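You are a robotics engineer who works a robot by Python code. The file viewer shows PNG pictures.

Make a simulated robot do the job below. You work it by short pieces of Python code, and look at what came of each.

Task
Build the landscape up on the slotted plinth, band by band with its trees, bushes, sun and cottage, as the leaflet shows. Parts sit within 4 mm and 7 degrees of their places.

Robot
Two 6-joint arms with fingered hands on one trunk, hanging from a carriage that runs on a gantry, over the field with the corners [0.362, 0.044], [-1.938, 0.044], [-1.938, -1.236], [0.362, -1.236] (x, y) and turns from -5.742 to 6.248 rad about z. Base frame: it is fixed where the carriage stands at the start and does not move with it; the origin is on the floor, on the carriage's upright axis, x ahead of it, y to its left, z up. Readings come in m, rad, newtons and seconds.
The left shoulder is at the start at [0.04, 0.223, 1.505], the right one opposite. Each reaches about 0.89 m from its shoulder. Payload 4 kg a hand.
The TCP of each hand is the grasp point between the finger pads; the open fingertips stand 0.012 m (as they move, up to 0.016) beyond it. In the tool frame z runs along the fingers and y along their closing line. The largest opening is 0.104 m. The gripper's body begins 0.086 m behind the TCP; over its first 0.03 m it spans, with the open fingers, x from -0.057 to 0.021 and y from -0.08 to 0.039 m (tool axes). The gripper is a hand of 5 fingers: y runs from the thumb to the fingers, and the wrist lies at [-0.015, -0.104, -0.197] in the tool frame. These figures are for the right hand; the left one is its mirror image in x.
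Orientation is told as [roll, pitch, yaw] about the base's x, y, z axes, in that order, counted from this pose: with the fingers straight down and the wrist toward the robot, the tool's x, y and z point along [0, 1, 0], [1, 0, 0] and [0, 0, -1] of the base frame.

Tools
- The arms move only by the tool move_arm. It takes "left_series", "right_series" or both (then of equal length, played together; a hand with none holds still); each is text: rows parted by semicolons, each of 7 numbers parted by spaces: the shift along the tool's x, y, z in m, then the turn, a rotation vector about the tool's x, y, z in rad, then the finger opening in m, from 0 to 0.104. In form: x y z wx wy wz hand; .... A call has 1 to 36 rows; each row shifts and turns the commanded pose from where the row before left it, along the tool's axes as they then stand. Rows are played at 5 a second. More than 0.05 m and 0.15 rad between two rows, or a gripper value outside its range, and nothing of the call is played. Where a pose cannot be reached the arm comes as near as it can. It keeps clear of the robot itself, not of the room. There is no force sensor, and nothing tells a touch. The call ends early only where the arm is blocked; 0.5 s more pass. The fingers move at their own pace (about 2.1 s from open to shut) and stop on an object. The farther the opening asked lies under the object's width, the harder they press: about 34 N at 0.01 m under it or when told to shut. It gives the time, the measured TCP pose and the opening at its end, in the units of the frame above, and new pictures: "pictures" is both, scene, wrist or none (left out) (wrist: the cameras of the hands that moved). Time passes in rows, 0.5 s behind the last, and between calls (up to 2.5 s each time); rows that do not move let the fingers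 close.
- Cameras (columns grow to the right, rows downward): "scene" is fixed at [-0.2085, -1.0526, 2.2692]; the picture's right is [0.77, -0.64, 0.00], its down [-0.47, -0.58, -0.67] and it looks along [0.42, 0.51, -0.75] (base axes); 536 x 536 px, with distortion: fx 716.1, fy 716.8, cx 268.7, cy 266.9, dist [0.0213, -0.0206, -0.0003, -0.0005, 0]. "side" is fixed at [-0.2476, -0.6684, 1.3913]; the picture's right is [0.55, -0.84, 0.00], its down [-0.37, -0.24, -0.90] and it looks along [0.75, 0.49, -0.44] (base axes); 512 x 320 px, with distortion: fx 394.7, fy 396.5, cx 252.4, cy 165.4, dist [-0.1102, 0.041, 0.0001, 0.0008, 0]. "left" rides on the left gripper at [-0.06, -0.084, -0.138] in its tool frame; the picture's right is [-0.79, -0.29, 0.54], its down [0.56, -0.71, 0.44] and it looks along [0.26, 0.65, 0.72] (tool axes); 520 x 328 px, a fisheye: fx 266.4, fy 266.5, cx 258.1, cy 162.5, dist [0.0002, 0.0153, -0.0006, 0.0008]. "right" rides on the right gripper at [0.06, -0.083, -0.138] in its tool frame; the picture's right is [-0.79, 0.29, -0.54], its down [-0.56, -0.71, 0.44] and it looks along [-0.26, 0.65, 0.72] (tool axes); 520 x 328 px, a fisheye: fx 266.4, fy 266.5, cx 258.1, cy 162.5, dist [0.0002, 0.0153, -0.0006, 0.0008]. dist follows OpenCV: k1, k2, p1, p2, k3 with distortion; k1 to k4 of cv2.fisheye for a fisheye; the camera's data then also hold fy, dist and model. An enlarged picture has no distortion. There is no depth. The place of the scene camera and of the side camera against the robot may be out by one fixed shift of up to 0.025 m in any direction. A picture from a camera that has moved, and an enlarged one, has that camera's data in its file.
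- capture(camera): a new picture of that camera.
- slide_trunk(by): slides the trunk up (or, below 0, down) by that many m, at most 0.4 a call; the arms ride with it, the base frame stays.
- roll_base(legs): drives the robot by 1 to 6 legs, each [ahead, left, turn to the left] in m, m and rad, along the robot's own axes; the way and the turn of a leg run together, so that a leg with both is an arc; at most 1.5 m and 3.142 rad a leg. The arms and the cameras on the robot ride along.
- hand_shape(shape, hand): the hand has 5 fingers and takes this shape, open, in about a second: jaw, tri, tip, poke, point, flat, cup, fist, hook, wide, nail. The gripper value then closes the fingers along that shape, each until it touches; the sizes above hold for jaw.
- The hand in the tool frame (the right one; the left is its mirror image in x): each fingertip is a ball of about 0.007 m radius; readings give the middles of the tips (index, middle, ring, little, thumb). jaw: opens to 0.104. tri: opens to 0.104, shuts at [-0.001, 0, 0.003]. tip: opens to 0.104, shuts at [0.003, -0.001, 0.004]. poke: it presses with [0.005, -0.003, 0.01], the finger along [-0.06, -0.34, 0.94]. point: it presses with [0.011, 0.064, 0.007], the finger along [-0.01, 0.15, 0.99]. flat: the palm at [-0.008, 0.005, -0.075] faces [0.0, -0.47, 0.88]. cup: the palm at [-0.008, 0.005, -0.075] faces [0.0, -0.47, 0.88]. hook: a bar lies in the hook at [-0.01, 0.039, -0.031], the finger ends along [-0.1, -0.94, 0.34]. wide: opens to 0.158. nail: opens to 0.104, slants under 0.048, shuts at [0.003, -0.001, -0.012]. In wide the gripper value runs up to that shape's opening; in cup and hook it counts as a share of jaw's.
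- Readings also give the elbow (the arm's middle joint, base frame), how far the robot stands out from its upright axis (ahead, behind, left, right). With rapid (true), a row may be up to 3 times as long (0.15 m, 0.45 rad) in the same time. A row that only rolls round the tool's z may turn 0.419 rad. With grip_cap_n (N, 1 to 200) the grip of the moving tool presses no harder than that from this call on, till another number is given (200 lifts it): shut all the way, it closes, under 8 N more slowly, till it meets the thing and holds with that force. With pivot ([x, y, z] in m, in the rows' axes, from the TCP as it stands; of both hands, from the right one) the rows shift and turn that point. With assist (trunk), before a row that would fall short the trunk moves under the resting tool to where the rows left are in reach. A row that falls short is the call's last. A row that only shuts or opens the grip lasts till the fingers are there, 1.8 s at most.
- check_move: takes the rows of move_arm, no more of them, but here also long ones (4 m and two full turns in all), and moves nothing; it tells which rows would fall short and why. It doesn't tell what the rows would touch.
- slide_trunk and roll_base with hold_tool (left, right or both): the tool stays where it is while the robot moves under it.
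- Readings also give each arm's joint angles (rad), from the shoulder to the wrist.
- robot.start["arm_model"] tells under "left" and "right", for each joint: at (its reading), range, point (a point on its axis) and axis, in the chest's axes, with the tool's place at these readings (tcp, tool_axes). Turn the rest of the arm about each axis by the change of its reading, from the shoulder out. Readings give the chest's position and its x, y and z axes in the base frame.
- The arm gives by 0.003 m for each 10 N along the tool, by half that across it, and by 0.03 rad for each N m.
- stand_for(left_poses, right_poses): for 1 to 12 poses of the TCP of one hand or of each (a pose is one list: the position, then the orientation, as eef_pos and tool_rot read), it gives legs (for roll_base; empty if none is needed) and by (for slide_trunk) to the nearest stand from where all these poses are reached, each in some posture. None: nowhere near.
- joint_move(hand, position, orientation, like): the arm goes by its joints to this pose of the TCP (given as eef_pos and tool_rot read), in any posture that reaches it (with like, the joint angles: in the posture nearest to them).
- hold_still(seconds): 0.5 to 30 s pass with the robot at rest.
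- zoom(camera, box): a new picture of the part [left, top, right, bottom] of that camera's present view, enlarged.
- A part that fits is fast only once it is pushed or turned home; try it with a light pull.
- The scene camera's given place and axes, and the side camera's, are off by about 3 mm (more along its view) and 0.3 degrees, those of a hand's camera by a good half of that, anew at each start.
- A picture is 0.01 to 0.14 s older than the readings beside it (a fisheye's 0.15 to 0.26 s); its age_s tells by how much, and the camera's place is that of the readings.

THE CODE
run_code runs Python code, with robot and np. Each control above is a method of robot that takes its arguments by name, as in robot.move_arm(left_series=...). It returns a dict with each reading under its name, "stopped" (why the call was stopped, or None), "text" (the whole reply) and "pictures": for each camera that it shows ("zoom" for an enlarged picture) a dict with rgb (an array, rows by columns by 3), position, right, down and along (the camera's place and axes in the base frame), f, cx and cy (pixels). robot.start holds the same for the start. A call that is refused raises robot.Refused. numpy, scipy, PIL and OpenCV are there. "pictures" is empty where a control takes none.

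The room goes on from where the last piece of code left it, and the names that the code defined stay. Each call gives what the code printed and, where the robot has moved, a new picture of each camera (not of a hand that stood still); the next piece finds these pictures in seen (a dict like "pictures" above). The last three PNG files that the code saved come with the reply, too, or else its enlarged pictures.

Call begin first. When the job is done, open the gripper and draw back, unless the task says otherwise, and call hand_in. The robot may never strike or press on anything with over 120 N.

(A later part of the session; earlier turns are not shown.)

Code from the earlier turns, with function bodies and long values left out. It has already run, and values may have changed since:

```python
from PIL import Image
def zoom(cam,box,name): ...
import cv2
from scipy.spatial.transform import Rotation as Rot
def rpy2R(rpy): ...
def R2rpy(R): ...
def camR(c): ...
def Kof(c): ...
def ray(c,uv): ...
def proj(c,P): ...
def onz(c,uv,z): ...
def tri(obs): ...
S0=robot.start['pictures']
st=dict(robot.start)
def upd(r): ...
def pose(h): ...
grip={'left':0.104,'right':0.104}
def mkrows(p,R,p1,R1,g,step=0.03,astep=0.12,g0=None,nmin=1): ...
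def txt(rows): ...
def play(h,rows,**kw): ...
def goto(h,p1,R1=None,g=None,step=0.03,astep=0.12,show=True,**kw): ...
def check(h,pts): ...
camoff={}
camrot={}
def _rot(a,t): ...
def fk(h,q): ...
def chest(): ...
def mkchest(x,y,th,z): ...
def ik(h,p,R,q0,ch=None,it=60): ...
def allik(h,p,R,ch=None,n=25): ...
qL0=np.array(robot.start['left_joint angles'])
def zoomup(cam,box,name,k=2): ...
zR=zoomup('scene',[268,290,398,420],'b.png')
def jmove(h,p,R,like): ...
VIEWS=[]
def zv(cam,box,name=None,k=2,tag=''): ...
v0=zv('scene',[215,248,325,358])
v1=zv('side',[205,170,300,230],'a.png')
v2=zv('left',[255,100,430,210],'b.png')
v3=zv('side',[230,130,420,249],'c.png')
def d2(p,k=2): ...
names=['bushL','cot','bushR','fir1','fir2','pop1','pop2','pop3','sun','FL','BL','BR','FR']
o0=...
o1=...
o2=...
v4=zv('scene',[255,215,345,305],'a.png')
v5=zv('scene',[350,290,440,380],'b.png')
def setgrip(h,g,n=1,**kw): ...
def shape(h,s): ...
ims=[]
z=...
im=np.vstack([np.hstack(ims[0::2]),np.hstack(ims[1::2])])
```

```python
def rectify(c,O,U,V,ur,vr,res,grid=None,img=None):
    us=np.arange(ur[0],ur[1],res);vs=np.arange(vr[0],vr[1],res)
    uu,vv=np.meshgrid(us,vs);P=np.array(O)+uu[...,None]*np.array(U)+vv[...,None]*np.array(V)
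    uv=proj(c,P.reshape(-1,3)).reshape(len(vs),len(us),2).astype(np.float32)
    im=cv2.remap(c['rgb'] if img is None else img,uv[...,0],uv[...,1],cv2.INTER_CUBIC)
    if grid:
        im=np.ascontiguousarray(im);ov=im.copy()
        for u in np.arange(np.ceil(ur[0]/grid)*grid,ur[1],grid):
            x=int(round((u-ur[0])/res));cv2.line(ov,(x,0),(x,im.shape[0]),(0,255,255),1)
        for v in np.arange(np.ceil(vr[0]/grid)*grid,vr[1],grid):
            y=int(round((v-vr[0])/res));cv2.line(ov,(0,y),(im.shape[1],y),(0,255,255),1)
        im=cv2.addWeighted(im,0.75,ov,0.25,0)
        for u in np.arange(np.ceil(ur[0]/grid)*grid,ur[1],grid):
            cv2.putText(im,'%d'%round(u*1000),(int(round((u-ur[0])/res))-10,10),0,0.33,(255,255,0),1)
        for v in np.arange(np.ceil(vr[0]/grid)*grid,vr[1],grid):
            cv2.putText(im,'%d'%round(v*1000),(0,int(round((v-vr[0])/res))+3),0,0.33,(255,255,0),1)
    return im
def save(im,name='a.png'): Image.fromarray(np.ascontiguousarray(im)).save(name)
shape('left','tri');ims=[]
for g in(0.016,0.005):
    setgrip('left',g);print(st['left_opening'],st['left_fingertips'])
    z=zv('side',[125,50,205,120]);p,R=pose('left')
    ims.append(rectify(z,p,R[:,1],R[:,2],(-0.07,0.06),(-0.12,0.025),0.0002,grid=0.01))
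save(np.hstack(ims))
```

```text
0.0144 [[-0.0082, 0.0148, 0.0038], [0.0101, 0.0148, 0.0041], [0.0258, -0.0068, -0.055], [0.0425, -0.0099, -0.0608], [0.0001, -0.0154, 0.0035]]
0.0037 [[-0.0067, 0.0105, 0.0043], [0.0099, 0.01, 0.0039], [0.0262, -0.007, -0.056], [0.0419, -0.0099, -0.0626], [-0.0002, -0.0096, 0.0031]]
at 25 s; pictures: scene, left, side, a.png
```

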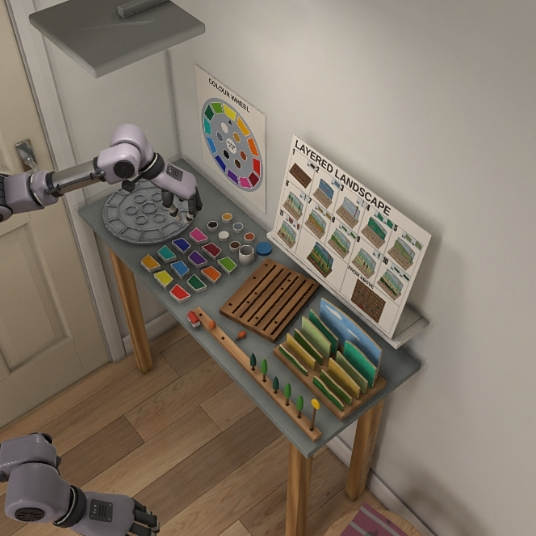

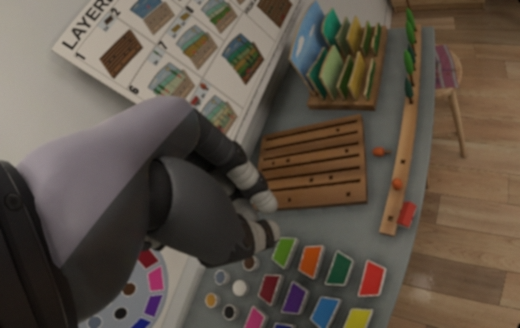

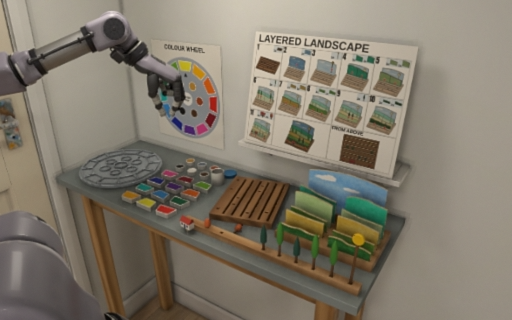

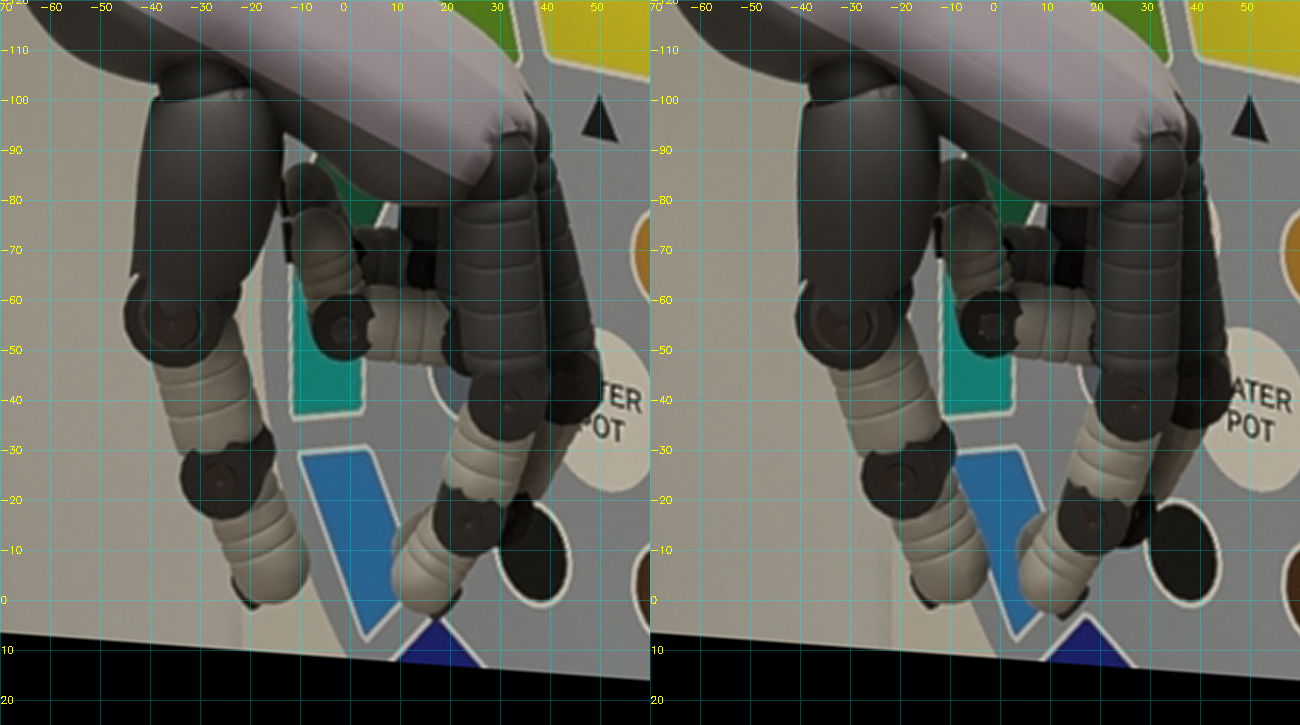

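```python
for z in VIEWS:
    if z['cam']=='side' and z['id']>5: print(z['st']['left_eef_pos'],z['st']['left_tool_rot'],z['st']['left_joint angles'],z['st']['chest position'])
NOMC={'left':(np.array([-0.06,-0.084,-0.138]),),'right':(np.array([0.06,-0.083,-0.138]),)}
shape('left','tri')
log=[]
p0,Rr=pose('left')
for i in range(8):
    r=play('left',[[0,0.005*(1 if i<4 else -1),0,0,0,0,0.02]],pictures='wrist')
    c=r['pictures']['left'];p,R=pose('left')
    print(p,st['left_tool_rot'],'cam',c['position'],c['along'],c['right'],'rel',R.T@(c['position']-p))
```

```text
[0.3994, 0.0001, 1.0844] [0.004, 0.0, -0.781] [0.34, 0.396, 0.0, 1.555, 0.508, -1.258, -0.183] [-0.3015, 0.0002, 1.505]
[0.3994, 0.0001, 1.0844] [0.004, 0.0, -0.781] [0.34, 0.396, 0.0, 1.555, 0.508, -1.258, -0.183] [-0.3015, 0.0002, 1.505]
[0.3994, 0.0001, 1.0844] [0.004, 0.0, -0.781] [0.34, 0.396, 0.0, 1.555, 0.508, -1.258, -0.183] [-0.3015, 0.0002, 1.505]
[0.3994, 0.0001, 1.0844] [0.004, 0.0, -0.781] [0.34, 0.396, 0.0, 1.555, 0.508, -1.258, -0.183] [-0.3015, 0.0002, 1.505]
[0.3994, 0.0001, 1.0844] [0.004, 0.0, -0.781] [0.34, 0.396, 0.0, 1.555, 0.508, -1.258, -0.183] [-0.3015, 0.0002, 1.505]
[0.3994, 0.0001, 1.0844] [0.004, 0.0, -0.781] [0.34, 0.396, 0.0, 1.555, 0.508, -1.258, -0.183] [-0.3015, 0.0002, 1.505]
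[0.3994, 0.0001, 1.0844] [0.004, 0.0, -0.781] [0.34, 0.396, 0.0, 1.555, 0.508, -1.258, -0.183] [-0.3015, 0.0002, 1.505]
[0.3994, 0.0001, 1.0844] [0.004, 0.0, -0.781] [0.34, 0.396, 0.0, 1.555, 0.508, -1.258, -0.183] [-0.3015, 0.0002, 1.505]
[ 0.4042 -0.003   1.0841] [0.004, 0.0, -0.781] cam [0.3025 0.0132 1.2231] [ 0.644  -0.2718 -0.7152] [-0.758  -0.3539 -0.548 ] rel [-0.0595 -0.0836 -0.1392]
[ 0.4065 -0.0077  1.0833] [0.004, 0.0, -0.781] cam [0.3053 0.009  1.2231] [ 0.6432 -0.2712 -0.716 ] [-0.7582 -0.3557 -0.5464] rel [-0.0588 -0.0836 -0.14  ]
[ 0.4112 -0.0099  1.0843] [0.004, 0.0, -0.781] cam [0.3088 0.0061 1.2226] [ 0.6418 -0.273  -0.7166] [-0.7595 -0.3552 -0.545 ] rel [-0.0602 -0.084  -0.1385]
[ 0.4145 -0.0142  1.0839] [0.004, 0.0, -0.781] cam [0.3139 0.0031 1.2234] [ 0.6415 -0.2722 -0.7171] [-0.7598 -0.3541 -0.5453] rel [-0.058  -0.0836 -0.1397]
[ 0.4123 -0.0093  1.0864] [0.004, -0.002, -0.781] cam [0.3085 0.007  1.2245] [ 0.6433 -0.2712 -0.7159] [-0.7581 -0.3561 -0.5463] rel [-0.0609 -0.0849 -0.1385]
[ 0.4074 -0.0071  1.0849] [0.004, 0.0, -0.781] cam [0.3053 0.0081 1.2234] [ 0.6439 -0.2714 -0.7154] [-0.7578 -0.3554 -0.5473] rel [-0.0605 -0.0832 -0.1387]
[ 0.4036 -0.0033  1.0858] [0.005, -0.002, -0.781] cam [0.3015 0.0126 1.2243] [ 0.6433 -0.2715 -0.7158] [-0.7584 -0.3536 -0.5475] rel [-0.0599 -0.0834 -0.139 ]
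[0.3999 0.0002 1.0838] [0.004, 0.0, -0.781] cam [0.2977 0.0154 1.2231] [ 0.6411 -0.272  -0.7177] [-0.7601 -0.3544 -0.5446] rel [-0.0606 -0.0833 -0.1395]
at 31 s; pictures: scene, left, side
```

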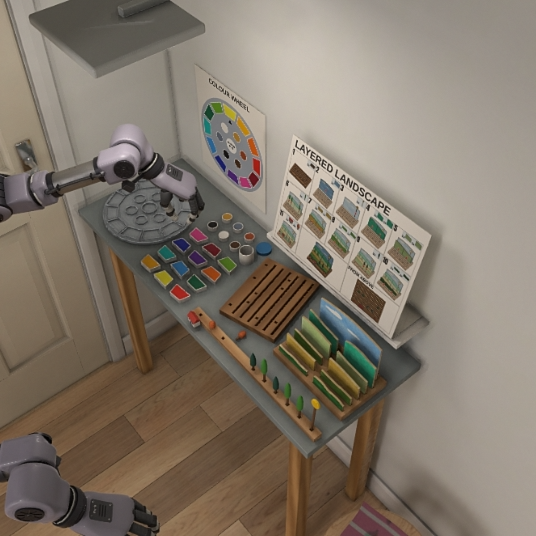

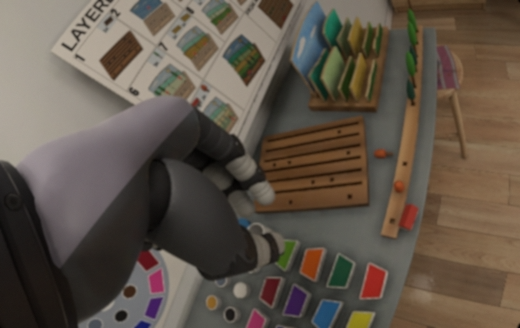

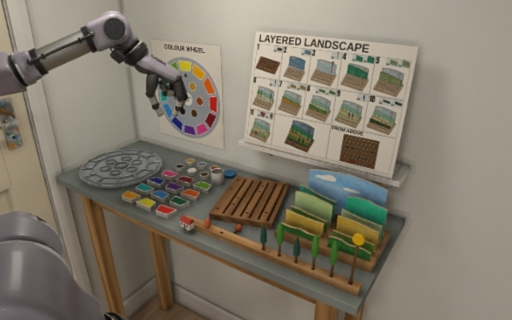

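```python
import time,itertools
def Y(deg,pitch=0,roll=0):
    # yaw about world z, then tool-relative pitch (about tool x) and roll (about tool y)
    return rpy2R([0,0,np.radians(deg)])@Rot.from_rotvec([np.radians(pitch),0,0]).as_matrix()@Rot.from_rotvec([0,np.radians(roll),0]).as_matrix()
def score(h,T,b,q0=qL0):
    ch=mkchest(b[0],b[1],np.radians(b[2]),b[3]);w=9
    for p,R in T:
        s=ik(h,p,R,q0,ch,it=25)
        if s['err']>1e-3: return -1
        w=min(w,s['sv']/0.1,s['marg']/0.3)
        if w<0.3: return w
    return w
TP=[([x,y,z],Y(-90)) for x,y,z in[(0.42,-0.06,0.87),(0.56,-0.22,0.9),(0.5,-0.22,1.05),(0.56,-0.06,0.87),(0.42,-0.22,0.92)]]
TR=[([x,y,z],Y(0)) for x,y,z in[(0.44,-0.47,0.85),(0.58,-0.4,1.1),(0.44,-0.33,0.85),(0.55,-0.47,0.92),(0.45,-0.33,1.0)]]
t=time.time()
def search(h,T,xs,ys,ths,zs,top=5):
    res=[(score(h,T,b),b) for b in itertools.product(xs,ys,ths,zs)]
    res.sort(key=lambda a:-a[0]);return [(round(a,2),tuple(np.round(b,2))) for a,b in res[:top]]
xs=[-0.2,-0.1,0,0.1];ys=[-0.6,-0.45,-0.3,-0.15,0.0]
for a in search('left',TR+TP,xs,ys,[-75,-60,-45,-30,-15],[1.42,1.5]):print(a)
print(time.time()-t)
```

```text
(np.float64(0.37), (np.float64(-0.1), np.float64(-0.15), np.float64(-45.0), np.float64(1.42)))
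(np.float64(0.29), (np.float64(-0.2), np.float64(-0.45), np.float64(-45.0), np.float64(1.42)))
(np.float64(0.28), (np.float64(0.0), np.float64(-0.3), np.float64(-60.0), np.float64(1.5)))
(np.float64(0.28), (np.float64(0.1), np.float64(-0.6), np.float64(-75.0), np.float64(1.5)))
(np.float64(0.27), (np.float64(-0.2), np.float64(-0.15), np.float64(-60.0), np.float64(1.42)))
3.641695976257324
at 31 s; pictures: none, as the robot has not moved
```

```python
xs=[-0.2,-0.1,0,0.1,0.2];ys=[-0.6,-0.45,-0.3,-0.15,-0.05,0.04]
print('plinth')
for a in search('left',TP,xs,ys,[-90,-75,-60,-45,-30,-15,0],[1.4,1.47],top=10):print(float(a[0]),np.array(a[1]))
print('rack')
for a in search('left',TR,xs,ys,[-60,-45,-30,-15,0],[1.4,1.47],top=10):print(float(a[0]),np.array(a[1]))
print('both')
for a in search('left',TR+TP,[-0.15,-0.1,-0.05,0,0.05],[-0.35,-0.3,-0.25,-0.2,-0.15,-0.1],[-60,-55,-50,-45,-40,-35],[1.38,1.44],top=6):print(float(a[0]),np.array(a[1]))
```

```text
plinth
1.02 [  0.    -0.05 -45.     1.47]
0.92 [  0.    -0.15 -30.     1.47]
0.91 [ -0.1   -0.05 -45.     1.4 ]
0.85 [  0.     0.04 -60.     1.47]
0.84 [  0.     0.04 -60.     1.4 ]
0.83 [ -0.1    0.04 -60.     1.4 ]
0.81 [  0.    -0.05 -45.     1.4 ]
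0.79 [  0.    -0.15 -45.     1.47]
0.77 [  0.    -0.3  -30.     1.47]
0.74 [ -0.1   -0.15 -30.     1.4 ]
rack
0.98 [ -0.2   -0.45 -30.     1.4 ]
0.97 [ -0.1   -0.6  -15.     1.47]
0.92 [ -0.1  -0.6 -15.    1.4]
0.88 [ -0.2  -0.3 -45.    1.4]
0.87 [ -0.1   -0.15 -60.     1.4 ]
0.87 [ -0.1   -0.45 -30.     1.47]
0.87 [ -0.2   -0.6  -30.     1.47]
0.85 [ -0.1   -0.3  -45.     1.47]
0.83 [ -0.2  -0.6 -15.    1.4]
0.83 [  0.    -0.6  -15.     1.47]
both
0.54 [ -0.1   -0.15 -50.     1.44]
0.51 [ -0.1   -0.2  -45.     1.44]
0.49 [ -0.05  -0.1  -55.     1.44]
0.42 [ -0.15  -0.2  -40.     1.38]
0.42 [ -0.1   -0.1  -50.     1.38]
0.42 [ -0.1   -0.25 -40.     1.44]
at 31 s; pictures: none, as the robot has not moved
```

```python
def basepose():
    cp,cR=chest();return cp[0],cp[1],np.arctan2(cR[1,0],cR[0,0]),cp[2]
def base_to(x,y,thdeg,hold=None):
    bx,by,th,bz=basepose();d=_rot([0,0,1],-th)@np.array([x-bx,y-by,0]);dth=np.radians(thdeg)-th
    # way and turn run together (arc): convert wanted displacement to the leg
    if abs(dth)>1e-3:
        V=np.array([[np.sin(dth),-(1-np.cos(dth))],[1-np.cos(dth),np.sin(dth)]])/dth;v=np.linalg.solve(V,d[:2])
    else: v=d[:2]
    kw={} if hold is None else dict(hold_tool=hold)
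    r=upd(robot.roll_base(legs=[[float(v[0]),float(v[1]),float(dth)]],**kw));b=basepose()
    print('base',np.round([b[0],b[1],np.degrees(b[2]),b[3]],3),'left',st['left_eef_pos'],st['left_tool_rot']);return r
print(st['chest axes'])
def chest(): return np.array(st['chest position'],float),np.array(st['chest axes'],float).T
print(basepose())
p,R,J,pts=fk('left',np.array(st['left_joint angles']));cp,cR=chest();print(cR@p+cp,cR.T@p+cp,st['left_eef_pos'])
```

```text
[[0.8225, -0.5687, -0.0002], [0.5687, 0.8225, 0.0], [0.0002, -0.0002, 1.0]]
(np.float64(-0.3016), np.float64(0.0003), np.float64(-0.6049501333539724), np.float64(1.505))
[0.4004 0.0001 1.0835] [-0.0534  0.6571  1.0836] [0.3999, 0.0002, 1.0838]
at 31 s; pictures: none, as the robot has not moved
```

```python
cp,cR=chest()
pt=cp+cR@np.array([0.47,0.30,-0.45])
print(pt,ik('left',pt,Y(-45),st['left_joint angles']))
goto('left',pt,Y(-45))
base_to(-0.10,-0.03,-45)
```

```text
[ 0.2555 -0.0201  1.0549] {'q': array([-0.0115,  0.1947,  0.    ,  1.976 ,  0.2714, -1.3132, -0.0939]), 'err': np.float64(2.435676301852257e-05), 'sv': np.float64(0.11424645226847592), 'marg': np.float64(0.5373083486601138), 'pts': array([[-0.182 ,  0.1029,  1.505 ],
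       [-0.1419,  0.161 ,  1.505 ],
       [-0.0824,  0.2008,  1.1671],
       [ 0.001 ,  0.1406,  1.1768],
       [ 0.1922,  0.0643,  1.2522],
       [ 0.2156,  0.041 ,  1.2082]]), 'det': np.float64(0.0006627209517451314)}
left at [ 0.2558 -0.0215  1.0552] err [ 0.3 -1.4  0.3] rot err deg [ 0.12  0.04 -0.15] open 0.0197
base [ -0.102  -0.03  -45.348   1.505] left [0.4427, -0.1562, 1.0551] [-0.003, 0.006, -0.976]
at 34 s; pictures: scene, right, left, side
```

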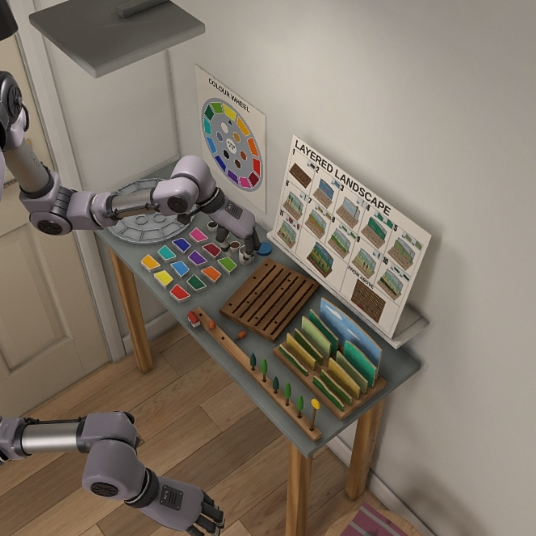

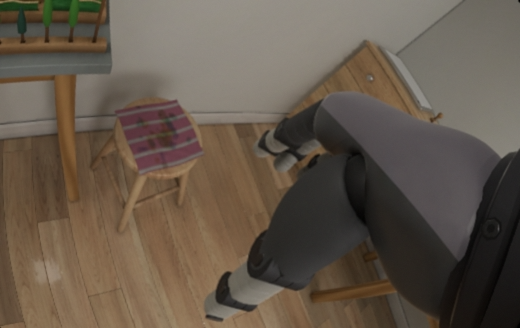

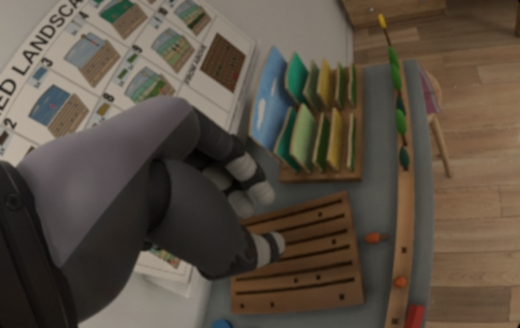

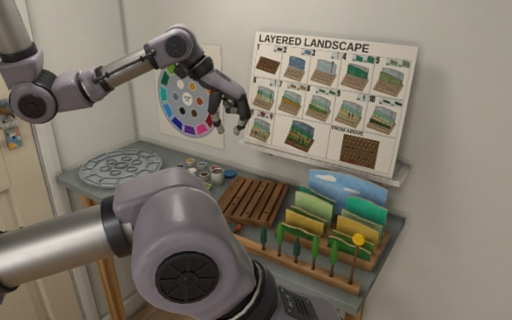

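```python
qT=np.array([-0.35,0.12,0,0.85,0.1,-0.7,0.0])
p,R,J,pts=fk('right',qT);print(p,pts)
cp,cR=chest();print(cp+cR@p)
jmove('right',cp+cR@p,cR@R,qT)
r=upd(robot.slide_trunk(by=-0.05));print(st['left_eef_pos'],st['right_eef_pos'],st['stands out'])
```

```text
[-0.0067 -0.3486 -0.8213] [[ 0.04   -0.1523  0.    ]
 [ 0.04   -0.223   0.    ]
 [-0.0487 -0.2642 -0.3313]
 [-0.0277 -0.2747 -0.432 ]
 [ 0.0705 -0.3537 -0.6113]
 [ 0.0597 -0.3567 -0.6652]]
[-0.3548 -0.2705  0.6837]
right at [-0.3547, -0.2702, 0.6831] [-0.101, 0.84, -0.912] q [-0.347, 0.119, 0.0, 0.843, 0.096, -0.698, 0.0] elbow [-0.324, -0.1848, 1.1725]
[0.4427, -0.1549, 1.0051] [-0.3541, -0.2717, 0.6337] [0.53, 0.114, 0.374, 0.416]
at 38 s; pictures: scene, right, left, side
```

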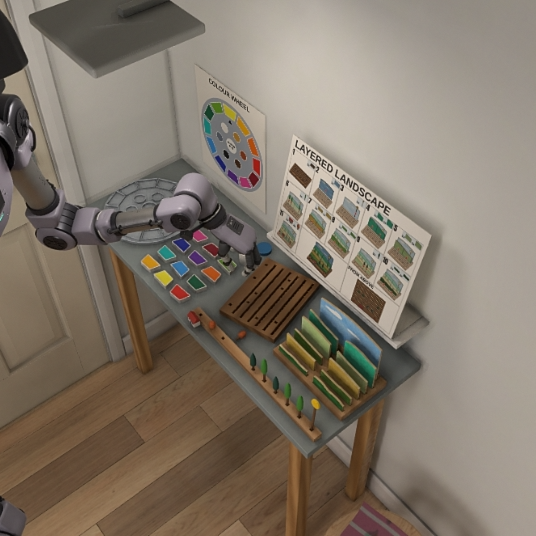

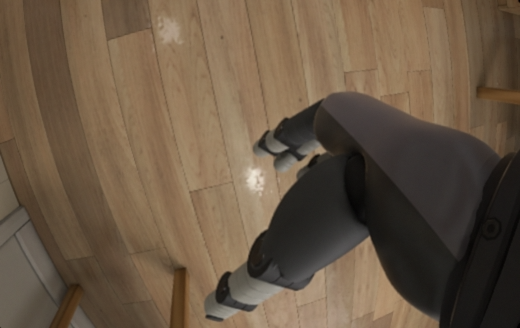

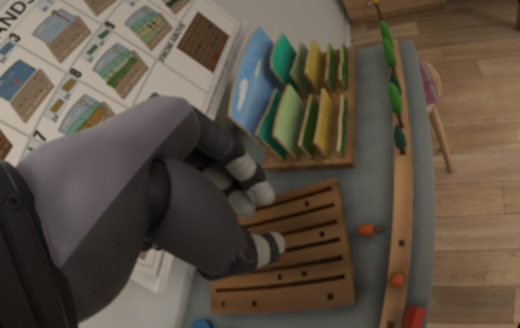

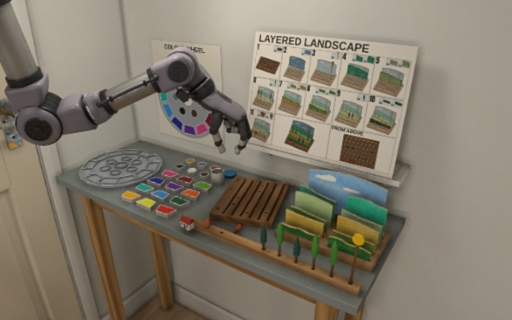

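```python
PL0=np.array([tri([(v0,d2(a)),(v1,d2(b)),(v2,d2(c))])[0] for a,b,c in zip(o0,o1,o2)])
camoff['left']=np.array([-0.0598,-0.0837,-0.1391])
def vcam(h,p,R):
    c=dict(S0[h]);M=R@camrot[h];c.update(position=np.array(p)+R@camoff[h],right=M[:,0],down=M[:,1],along=M[:,2]);return c
def sim(h,wps,ch=None,q=None,start=None):
    p,R=pose(h) if start is None else start;q=np.array(st[h+'_joint angles']) if q is None else q;out=[]
    for p1,R1 in wps:
        p1=np.array(p1,float);rv=Rot.from_matrix(R.T@R1).as_rotvec();n=max(1,int(np.linalg.norm(p1-p)/0.03),int(np.linalg.norm(rv)/0.12));sv=9;mg=9;er=0
        for i in range(1,n+1):
            s=ik(h,p+(p1-p)*i/n,R@Rot.from_rotvec(rv*i/n).as_matrix(),q,ch,it=30);q=s['q'];sv=min(sv,s['sv']);mg=min(mg,s['marg']);er=max(er,s['err'])
        out.append((round(float(sv),3),round(float(mg),2),round(float(er),4)));p,R=p1,R1
    return out
SV=[([0.50,-0.04,0.95],Y(-60)),([0.52,-0.10,0.93],Y(-90)),([0.52,-0.12,1.0],Y(-95,0,-15)),([0.46,-0.04,0.92],Y(-70,20)),([0.42,0.0,0.93],Y(-30)),([0.45,0.08,0.98],Y(-15)),([0.50,0.03,0.97],Y(-40,-15)),([0.40,-0.05,0.95],Y(-50,0,25)),([0.50,-0.08,0.90],Y(-75))]
for (p,R),s in zip(SV,sim('left',SV)): print(p,s,np.round(proj(vcam('left',p,R),PL0[9:])).astype(int).tolist())
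```

```text
[0.5, -0.04, 0.95] (0.11, 0.56, 0.0) [[230, 248], [225, 145], [355, 80], [407, 191]]
[0.52, -0.1, 0.93] (0.11, 0.77, 0.0) [[252, 344], [191, 235], [303, 113], [415, 190]]
[0.52, -0.12, 1.0] (0.093, 0.45, 0.0) [[257, 370], [186, 272], [297, 172], [391, 244]]
[0.46, -0.04, 0.92] (0.106, 0.52, 0.0001) [[171, 240], [140, 133], [260, 38], [333, 149]]
[0.42, 0.0, 0.93] (0.112, 0.53, 0.0) [[220, 149], [258, 64], [387, 47], [371, 163]]
[0.45, 0.08, 0.98] (0.05, 0.41, 0.0) [[311, 110], [353, 37], [482, 53], [458, 155]]
[0.5, 0.03, 0.97] (0.047, 0.44, 0.0001) [[290, 204], [314, 121], [440, 88], [459, 189]]
[0.4, -0.05, 0.95] (0.083, 0.41, 0.0) [[242, 216], [238, 126], [324, 52], [356, 174]]
[0.5, -0.08, 0.9] (0.11, 0.54, 0.0001) [[200, 304], [177, 186], [307, 85], [397, 192]]
at 38 s; pictures: none, as the robot has not moved
```

```python
def tiles(cam,boxes,tag=''):
    return [zv(cam,b,tag=tag) for b in boxes]
SV=[([0.50,-0.04,0.95],Y(-60)),([0.52,-0.10,0.93],Y(-90)),([0.52,-0.12,1.0],Y(-95,0,-15)),([0.52,-0.02,0.92],Y(-85,10)),([0.44,0.02,0.93],Y(-35)),([0.44,0.06,0.98],Y(-20)),([0.48,0.01,0.97],Y(-45,-12)),([0.43,-0.02,0.95],Y(-55,0,15)),([0.51,-0.07,0.89],Y(-70))]
print(sim('left',SV))
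SURV=[]
BX=[[250,20,380,150],[250,130,380,260],[360,20,490,150],[360,130,490,260],[240,200,368,328]]
th=[]
for p,R in SV:
    goto('left',p,R,g=0.005)
    upd(robot.hold_still(seconds=0.5))
    raw=robot.capture(camera='left')['pictures']['left']
    T=tiles('left',BX,'survey');SURV.append(dict(raw=raw,T=T,p=np.array(p),R=R,meas=pose('left')));th.append(raw['rgb'])
save(np.vstack([np.hstack(th[i:i+3]) for i in(0,3,6)]))
```

```text
[(0.11, 0.56, 0.0), (0.11, 0.77, 0.0), (0.093, 0.45, 0.0), (0.099, 0.53, 0.0), (0.108, 0.56, 0.0), (0.059, 0.41, 0.0001), (0.063, 0.45, 0.0001), (0.092, 0.48, 0.0001), (0.105, 0.61, 0.0)]
left at [ 0.4987 -0.0384  0.9525] err [-1.3  1.6  2.5] rot err deg [ 0.08 -0.02  0.13] open 0.0033
left at [ 0.5205 -0.1021  0.9271] err [ 0.5 -2.1 -2.9] rot err deg [-0.11 -0.11 -0.3 ] open 0.0033
left at [ 0.5187 -0.1182  1.0008] err [-1.3  1.8  0.8] rot err deg [ 0.04 -0.22 -0.11] open 0.0033
left at [ 0.5179 -0.0198  0.9228] err [-2.1  0.2  2.8] rot err deg [-0.01  0.4  -0.13] open 0.0033
left at [0.4408 0.0197 0.9283] err [ 0.8 -0.3 -1.7] rot err deg [0.1  0.14 0.05] open 0.0033
left at [0.4418 0.0578 0.9795] err [ 1.8 -2.2 -0.5] rot err deg [-0.12 -0.5   0.18] open 0.0033
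left at [0.4808 0.0092 0.9688] err [ 0.8 -0.8 -1.2] rot err deg [ 0.18 -0.14  0.24] open 0.0033
left at [ 0.4292 -0.0218  0.9509] err [-0.8 -1.8  0.9] rot err deg [ 0.05  0.02 -0.23] open 0.0033
left at [ 0.5107 -0.0689  0.8895] err [ 0.7  1.1 -0.5] rot err deg [ 0.27  0.1  -0.07] open 0.0033
at 55 s; pictures: scene, left, side, a.png
```

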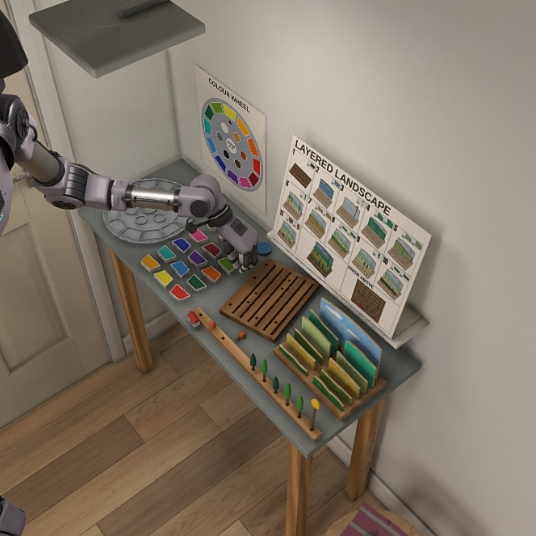

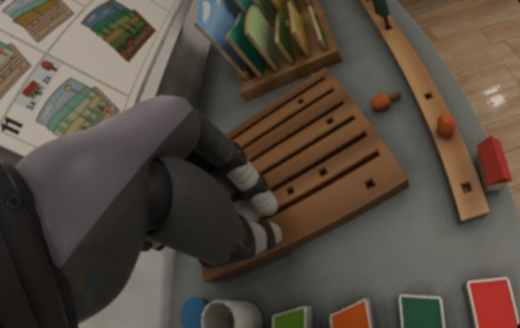

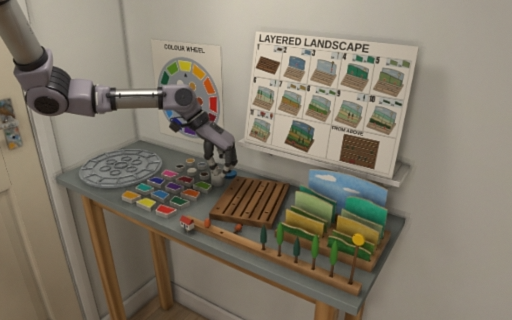

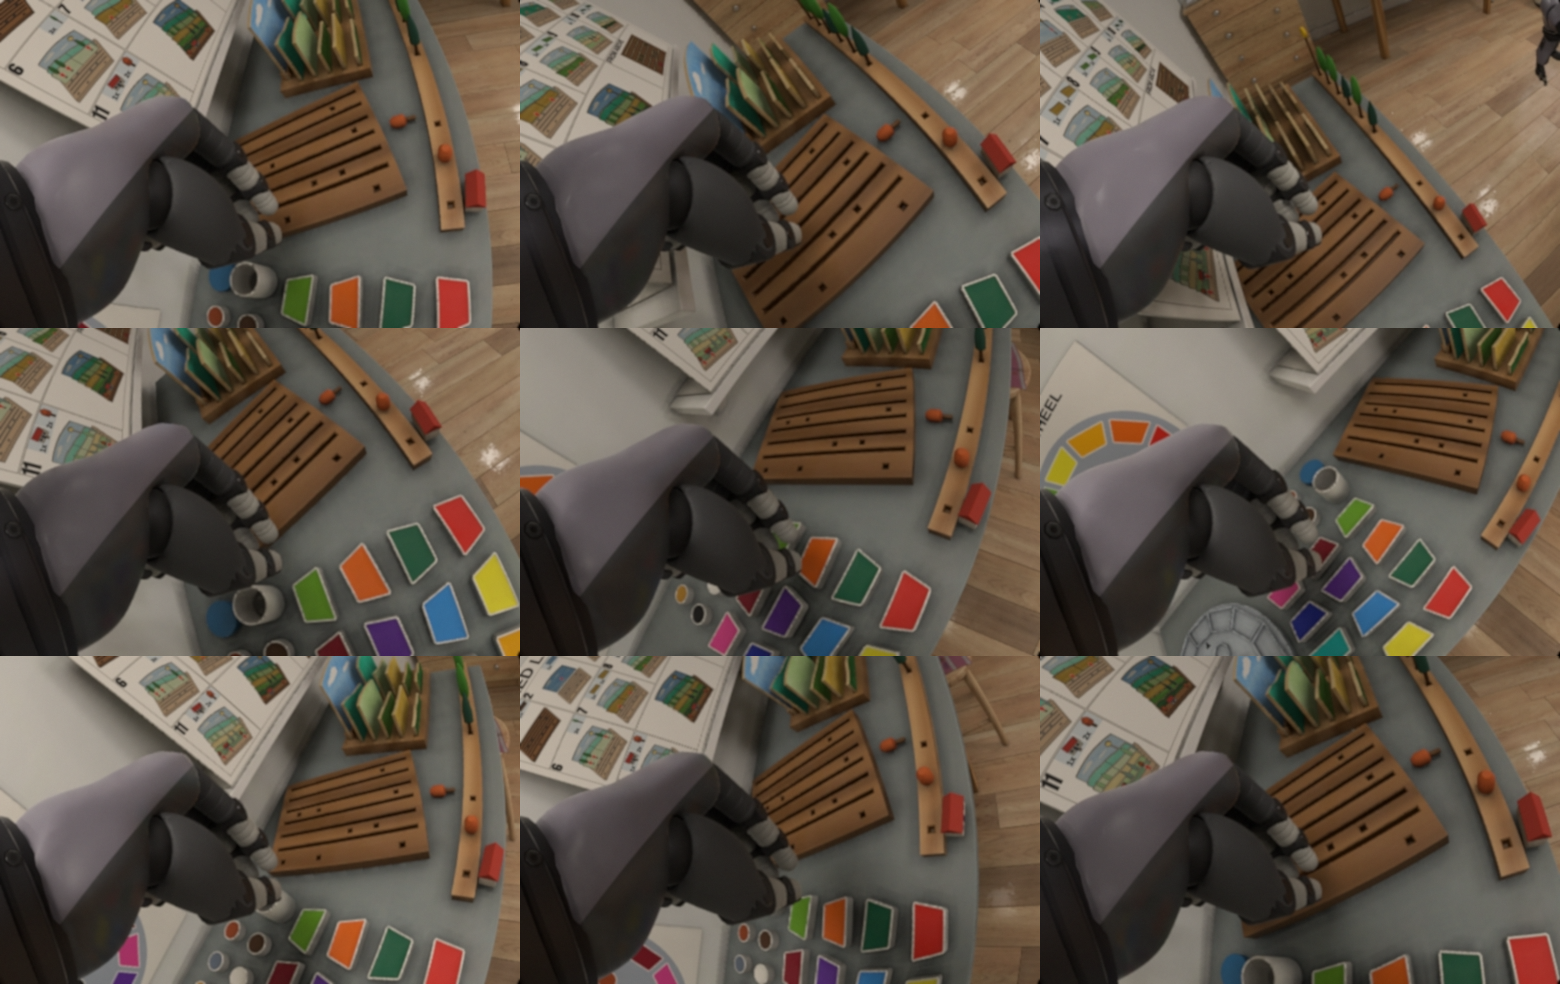

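```python
def mosaic(T,O,U,V,ur,vr,res,grid=None):
    us=np.arange(ur[0],ur[1],res);vs=np.arange(vr[0],vr[1],res)
    uu,vv=np.meshgrid(us,vs);P=(np.array(O)+uu[...,None]*np.array(U)+vv[...,None]*np.array(V)).reshape(-1,3)
    out=np.zeros((len(vs),len(us),3),np.uint8);best=np.zeros((len(vs),len(us)))
    for c in T:
        uv=proj(c,P).reshape(len(vs),len(us),2).astype(np.float32);H,W=c['rgb'].shape[:2]
        m=np.minimum(np.minimum(uv[...,0],W-1-uv[...,0]),np.minimum(uv[...,1],H-1-uv[...,1]))
        im=cv2.remap(c['rgb'],uv[...,0],uv[...,1],cv2.INTER_CUBIC);k=m>best;out[k]=im[k];best[k]=m[k]
    if grid: out=drawgrid(out,ur,vr,res,grid)
    return out
def drawgrid(im,ur,vr,res,grid):
    im=np.ascontiguousarray(im);ov=im.copy()
    U=np.arange(np.ceil(ur[0]/grid-1e-9)*grid,ur[1],grid);V=np.arange(np.ceil(vr[0]/grid-1e-9)*grid,vr[1],grid)
    for u in U: x=int(round((u-ur[0])/res));cv2.line(ov,(x,0),(x,im.shape[0]),(0,255,255),1)
    for v in V: y=int(round((v-vr[0])/res));cv2.line(ov,(0,y),(im.shape[1],y),(0,255,255),1)
    im=cv2.addWeighted(im,0.78,ov,0.22,0)
    for u in U: cv2.putText(im,'%d'%round(u*1000),(int(round((u-ur[0])/res))-10,10),0,0.33,(255,255,0),1)
    for v in V: cv2.putText(im,'%d'%round(v*1000),(0,int(round((v-vr[0])/res))+3),0,0.33,(255,255,0),1)
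    return im
# plinth frame: a = to the picture's right (toward the robot), b = toward the back, origin in the middle of the top
def plframe(x,y,z,phi):
    a=-np.array([np.cos(phi),np.sin(phi),0]);b=np.array([np.sin(phi),-np.cos(phi),0]);return np.array([x,y,z]),a,b
O,a,b=plframe(0.545,-0.145,0.8315,np.radians(16.3))
ims=[mosaic(T,O,a,-b,(-0.12,0.12),(-0.1,0.1),0.0005,0.02) for T in [[v0],[v1],[v2]]+[s['T'] for s in SURV]]
save(np.vstack([np.hstack(ims[i:i+4]) for i in(0,4,8)]))
```

```text
at 55 s; pictures: a.png
```

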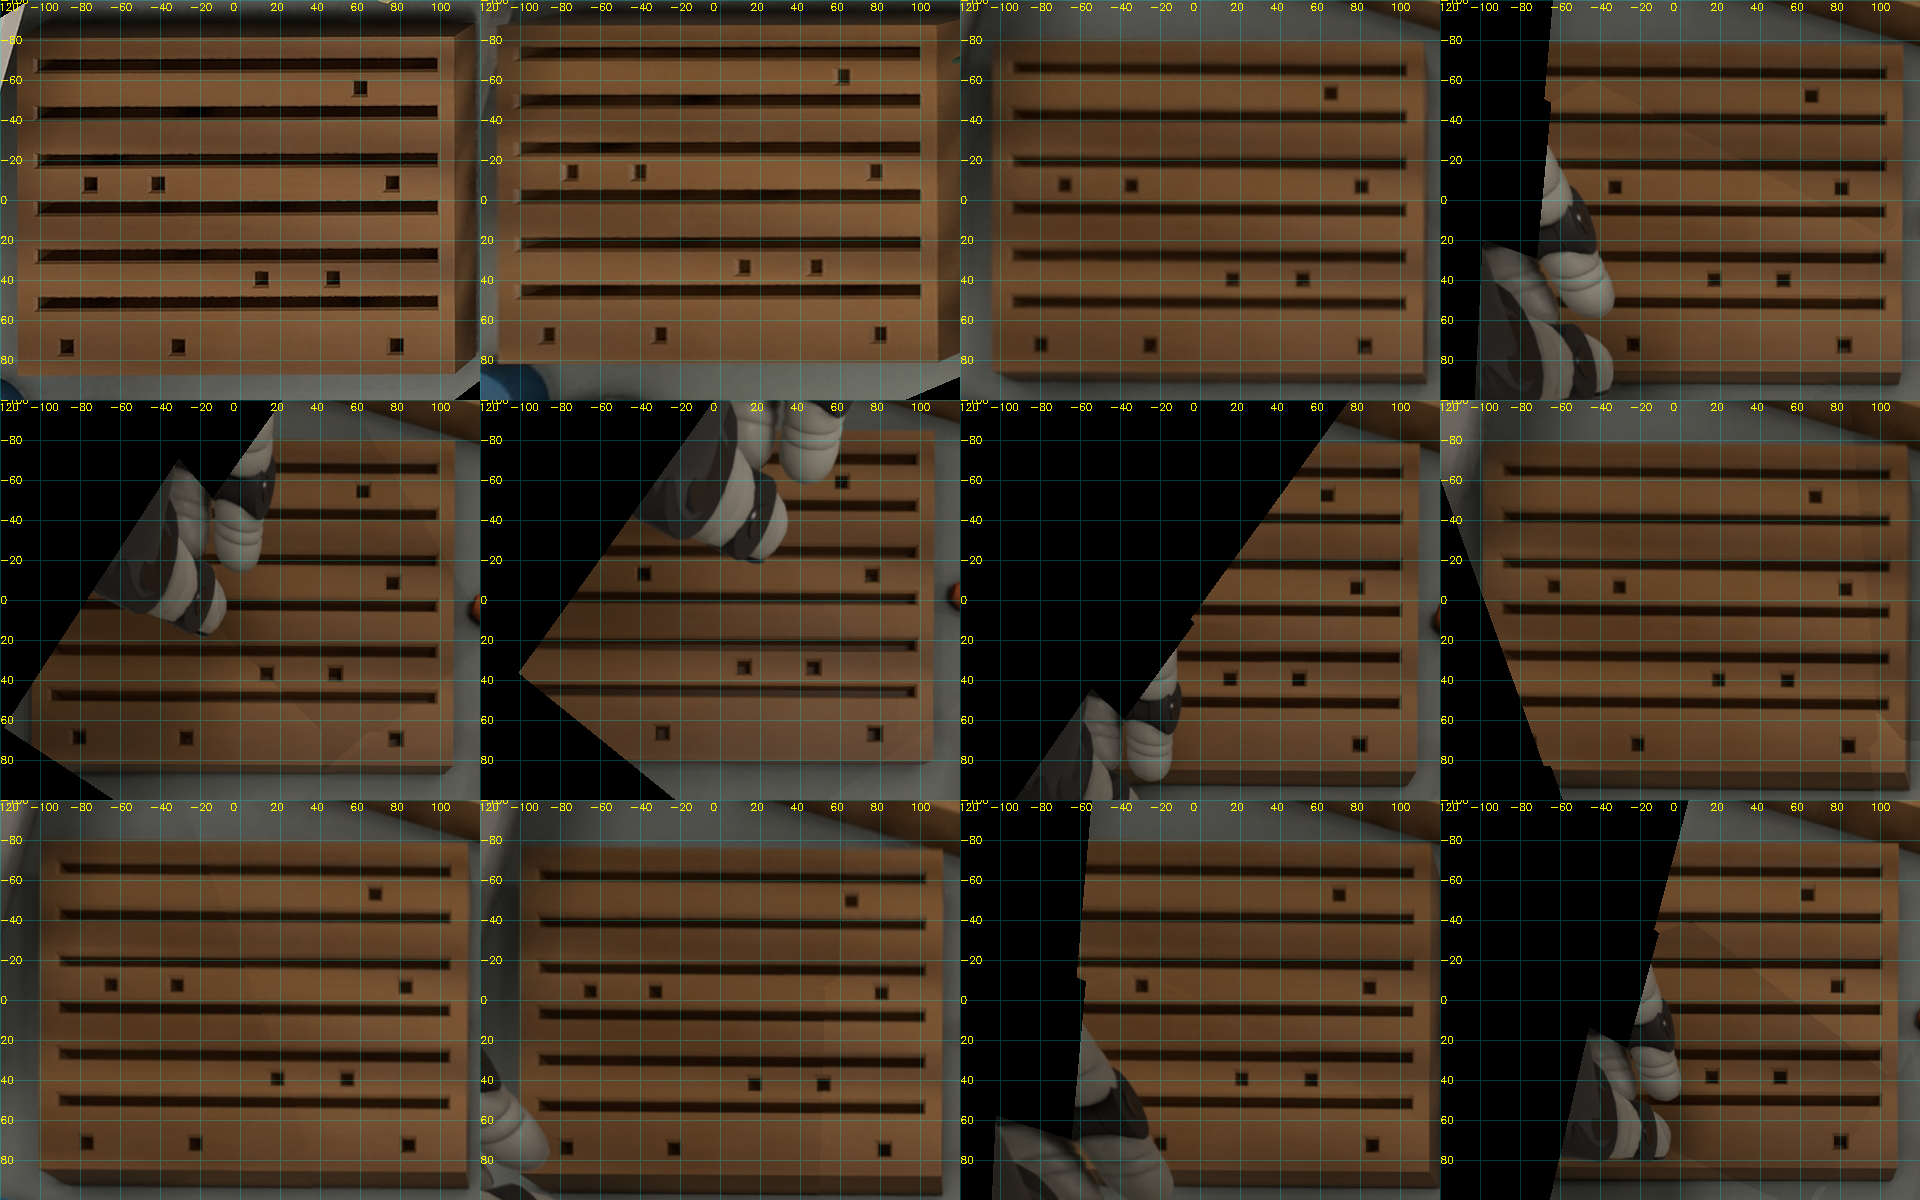

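```python
va=zv('left',[310,120,400,210]);vb=zv('scene',[215,270,305,360])
O2,a,b=plframe(0.548,-0.148,0.823,np.radians(16.3))
i1=mosaic([va]+SURV[-1]['T'],O2,a,-b,(0.04,0.115),(0.01,0.09),0.0001,0.005)
i2=mosaic([vb],O,a,-b,(0.04,0.115),(0.01,0.09),0.0001,0.005)
save(np.clip(np.hstack([i1,i2])*1.5,0,255).astype(np.uint8))
```

```text
at 55 s; pictures: a.png
```

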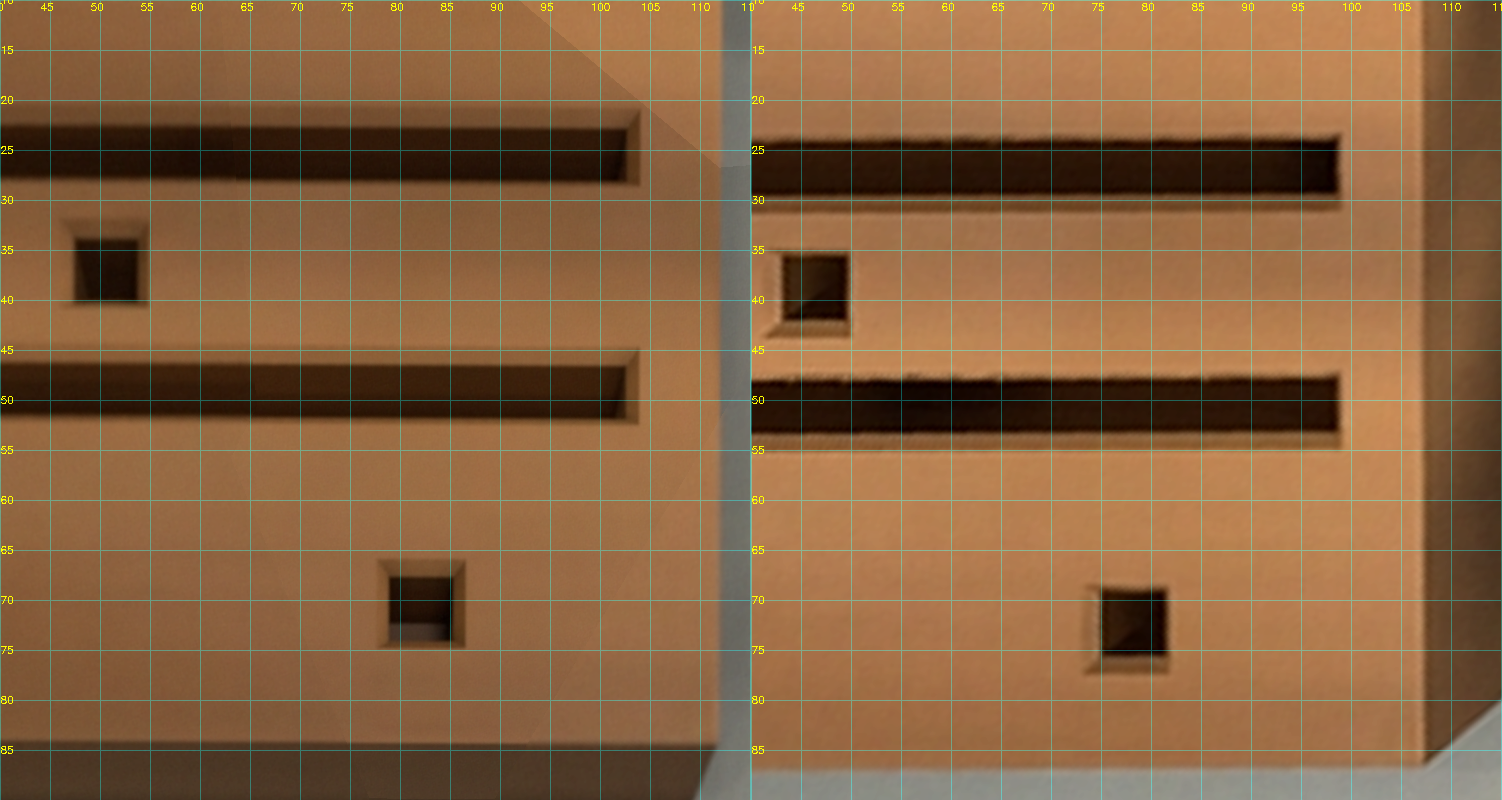

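```python
from scipy.optimize import least_squares
from scipy import ndimage as ndi
HOLE0={'bushL':(-86.5,-73),'cot':(-31,-73),'bushR':(78.5,-72.5),'fir1':(10.5,-39),'fir2':(46.5,-39),'pop1':(-74.5,8),'pop2':(-41,8),'pop3':(76,8.5),'sun':(60,56)}
def findhole(T,P,a,b,rad=0.006,size=0.0065,res=0.0001,dbg=None):
    w=rad+0.007
    im=mosaic(T,P,a,b,(-w,w),(-w,w),res).astype(np.float32)
    g=np.log(im[...,0]+4)
    n=int(round(size/res));m=8
    t=np.zeros((n+2*m,n+2*m),np.float32);t[:]=1/(t.size-n*n)*1.0;t[m:-m,m:-m]=0
    ti=np.zeros_like(t);ti[m:-m,m:-m]=1;ti[2*m:-2*m,2*m:-2*m]=0;ti/=ti.sum();t-=ti
    s=cv2.matchTemplate(g,t,cv2.TM_CCORR);s=ndi.gaussian_filter(s,1.0)
    iy,ix=np.unravel_index(s.argmax(),s.shape)
    if min(iy,ix)<1 or iy>s.shape[0]-2 or ix>s.shape[1]-2: return None,0
    dx=0.5*(s[iy,ix-1]-s[iy,ix+1])/(s[iy,ix-1]-2*s[iy,ix]+s[iy,ix+1]);dy=0.5*(s[iy-1,ix]-s[iy+1,ix])/(s[iy-1,ix]-2*s[iy,ix]+s[iy+1,ix])
    cx=ix+dx+(t.shape[1]-1)/2;cy=iy+dy+(t.shape[0]-1)/2
    patch=im[iy:iy+t.shape[0],ix:ix+t.shape[1]]
    ring=np.vstack([patch[:3].reshape(-1,3),patch[-3:].reshape(-1,3),patch[:,:3].reshape(-1,3),patch[:,-3:].reshape(-1,3)])
    ok=np.mean((ring[:,0]>ring[:,2]*1.4)&(ring[:,0]>35))
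    if dbg is not None:
        d=np.clip(im*1.5,0,255).astype(np.uint8);cv2.rectangle(d,(int(round(cx-n/2)),int(round(cy-n/2))),(int(round(cx+n/2)),int(round(cy+n/2))),(0,255,0) if ok>0.95 and s.max()>0.5 else (255,0,0),1);dbg.append(cv2.resize(d,(130,130),interpolation=cv2.INTER_AREA))
    return np.array(P)+a*(cx*res-w)+b*(cy*res-w),(s.max() if ok>0.95 else 0)
OBS=[];rowsd=[]
O2,a,b=plframe(0.5465,-0.1475,0.822,np.radians(16.3))
WV=[[v2]]+[s['T'] for s in SURV]
for i,T in enumerate(WV+[[v0]]):
    dbg=[]
    for n,(ha,hb) in HOLE0.items():
        Oo=O2 if i<len(WV) else O
        P,sc_=findhole(T,Oo+a*ha/1000+b*hb/1000,a,b,dbg=dbg)
        if len(dbg)<list(HOLE0).index(n)+1: dbg.append(np.zeros((130,130,3),np.uint8))
        if sc_>0.5:
            c=T[0];d=camR(c).T@(P-c['position']);OBS.append((i if i<len(WV) else 'scene',n,d/np.linalg.norm(d)))
    rowsd.append(np.hstack(dbg))
save(np.vstack(rowsd));print(len(OBS))
```

```text
59
at 55 s; pictures: a.png
```

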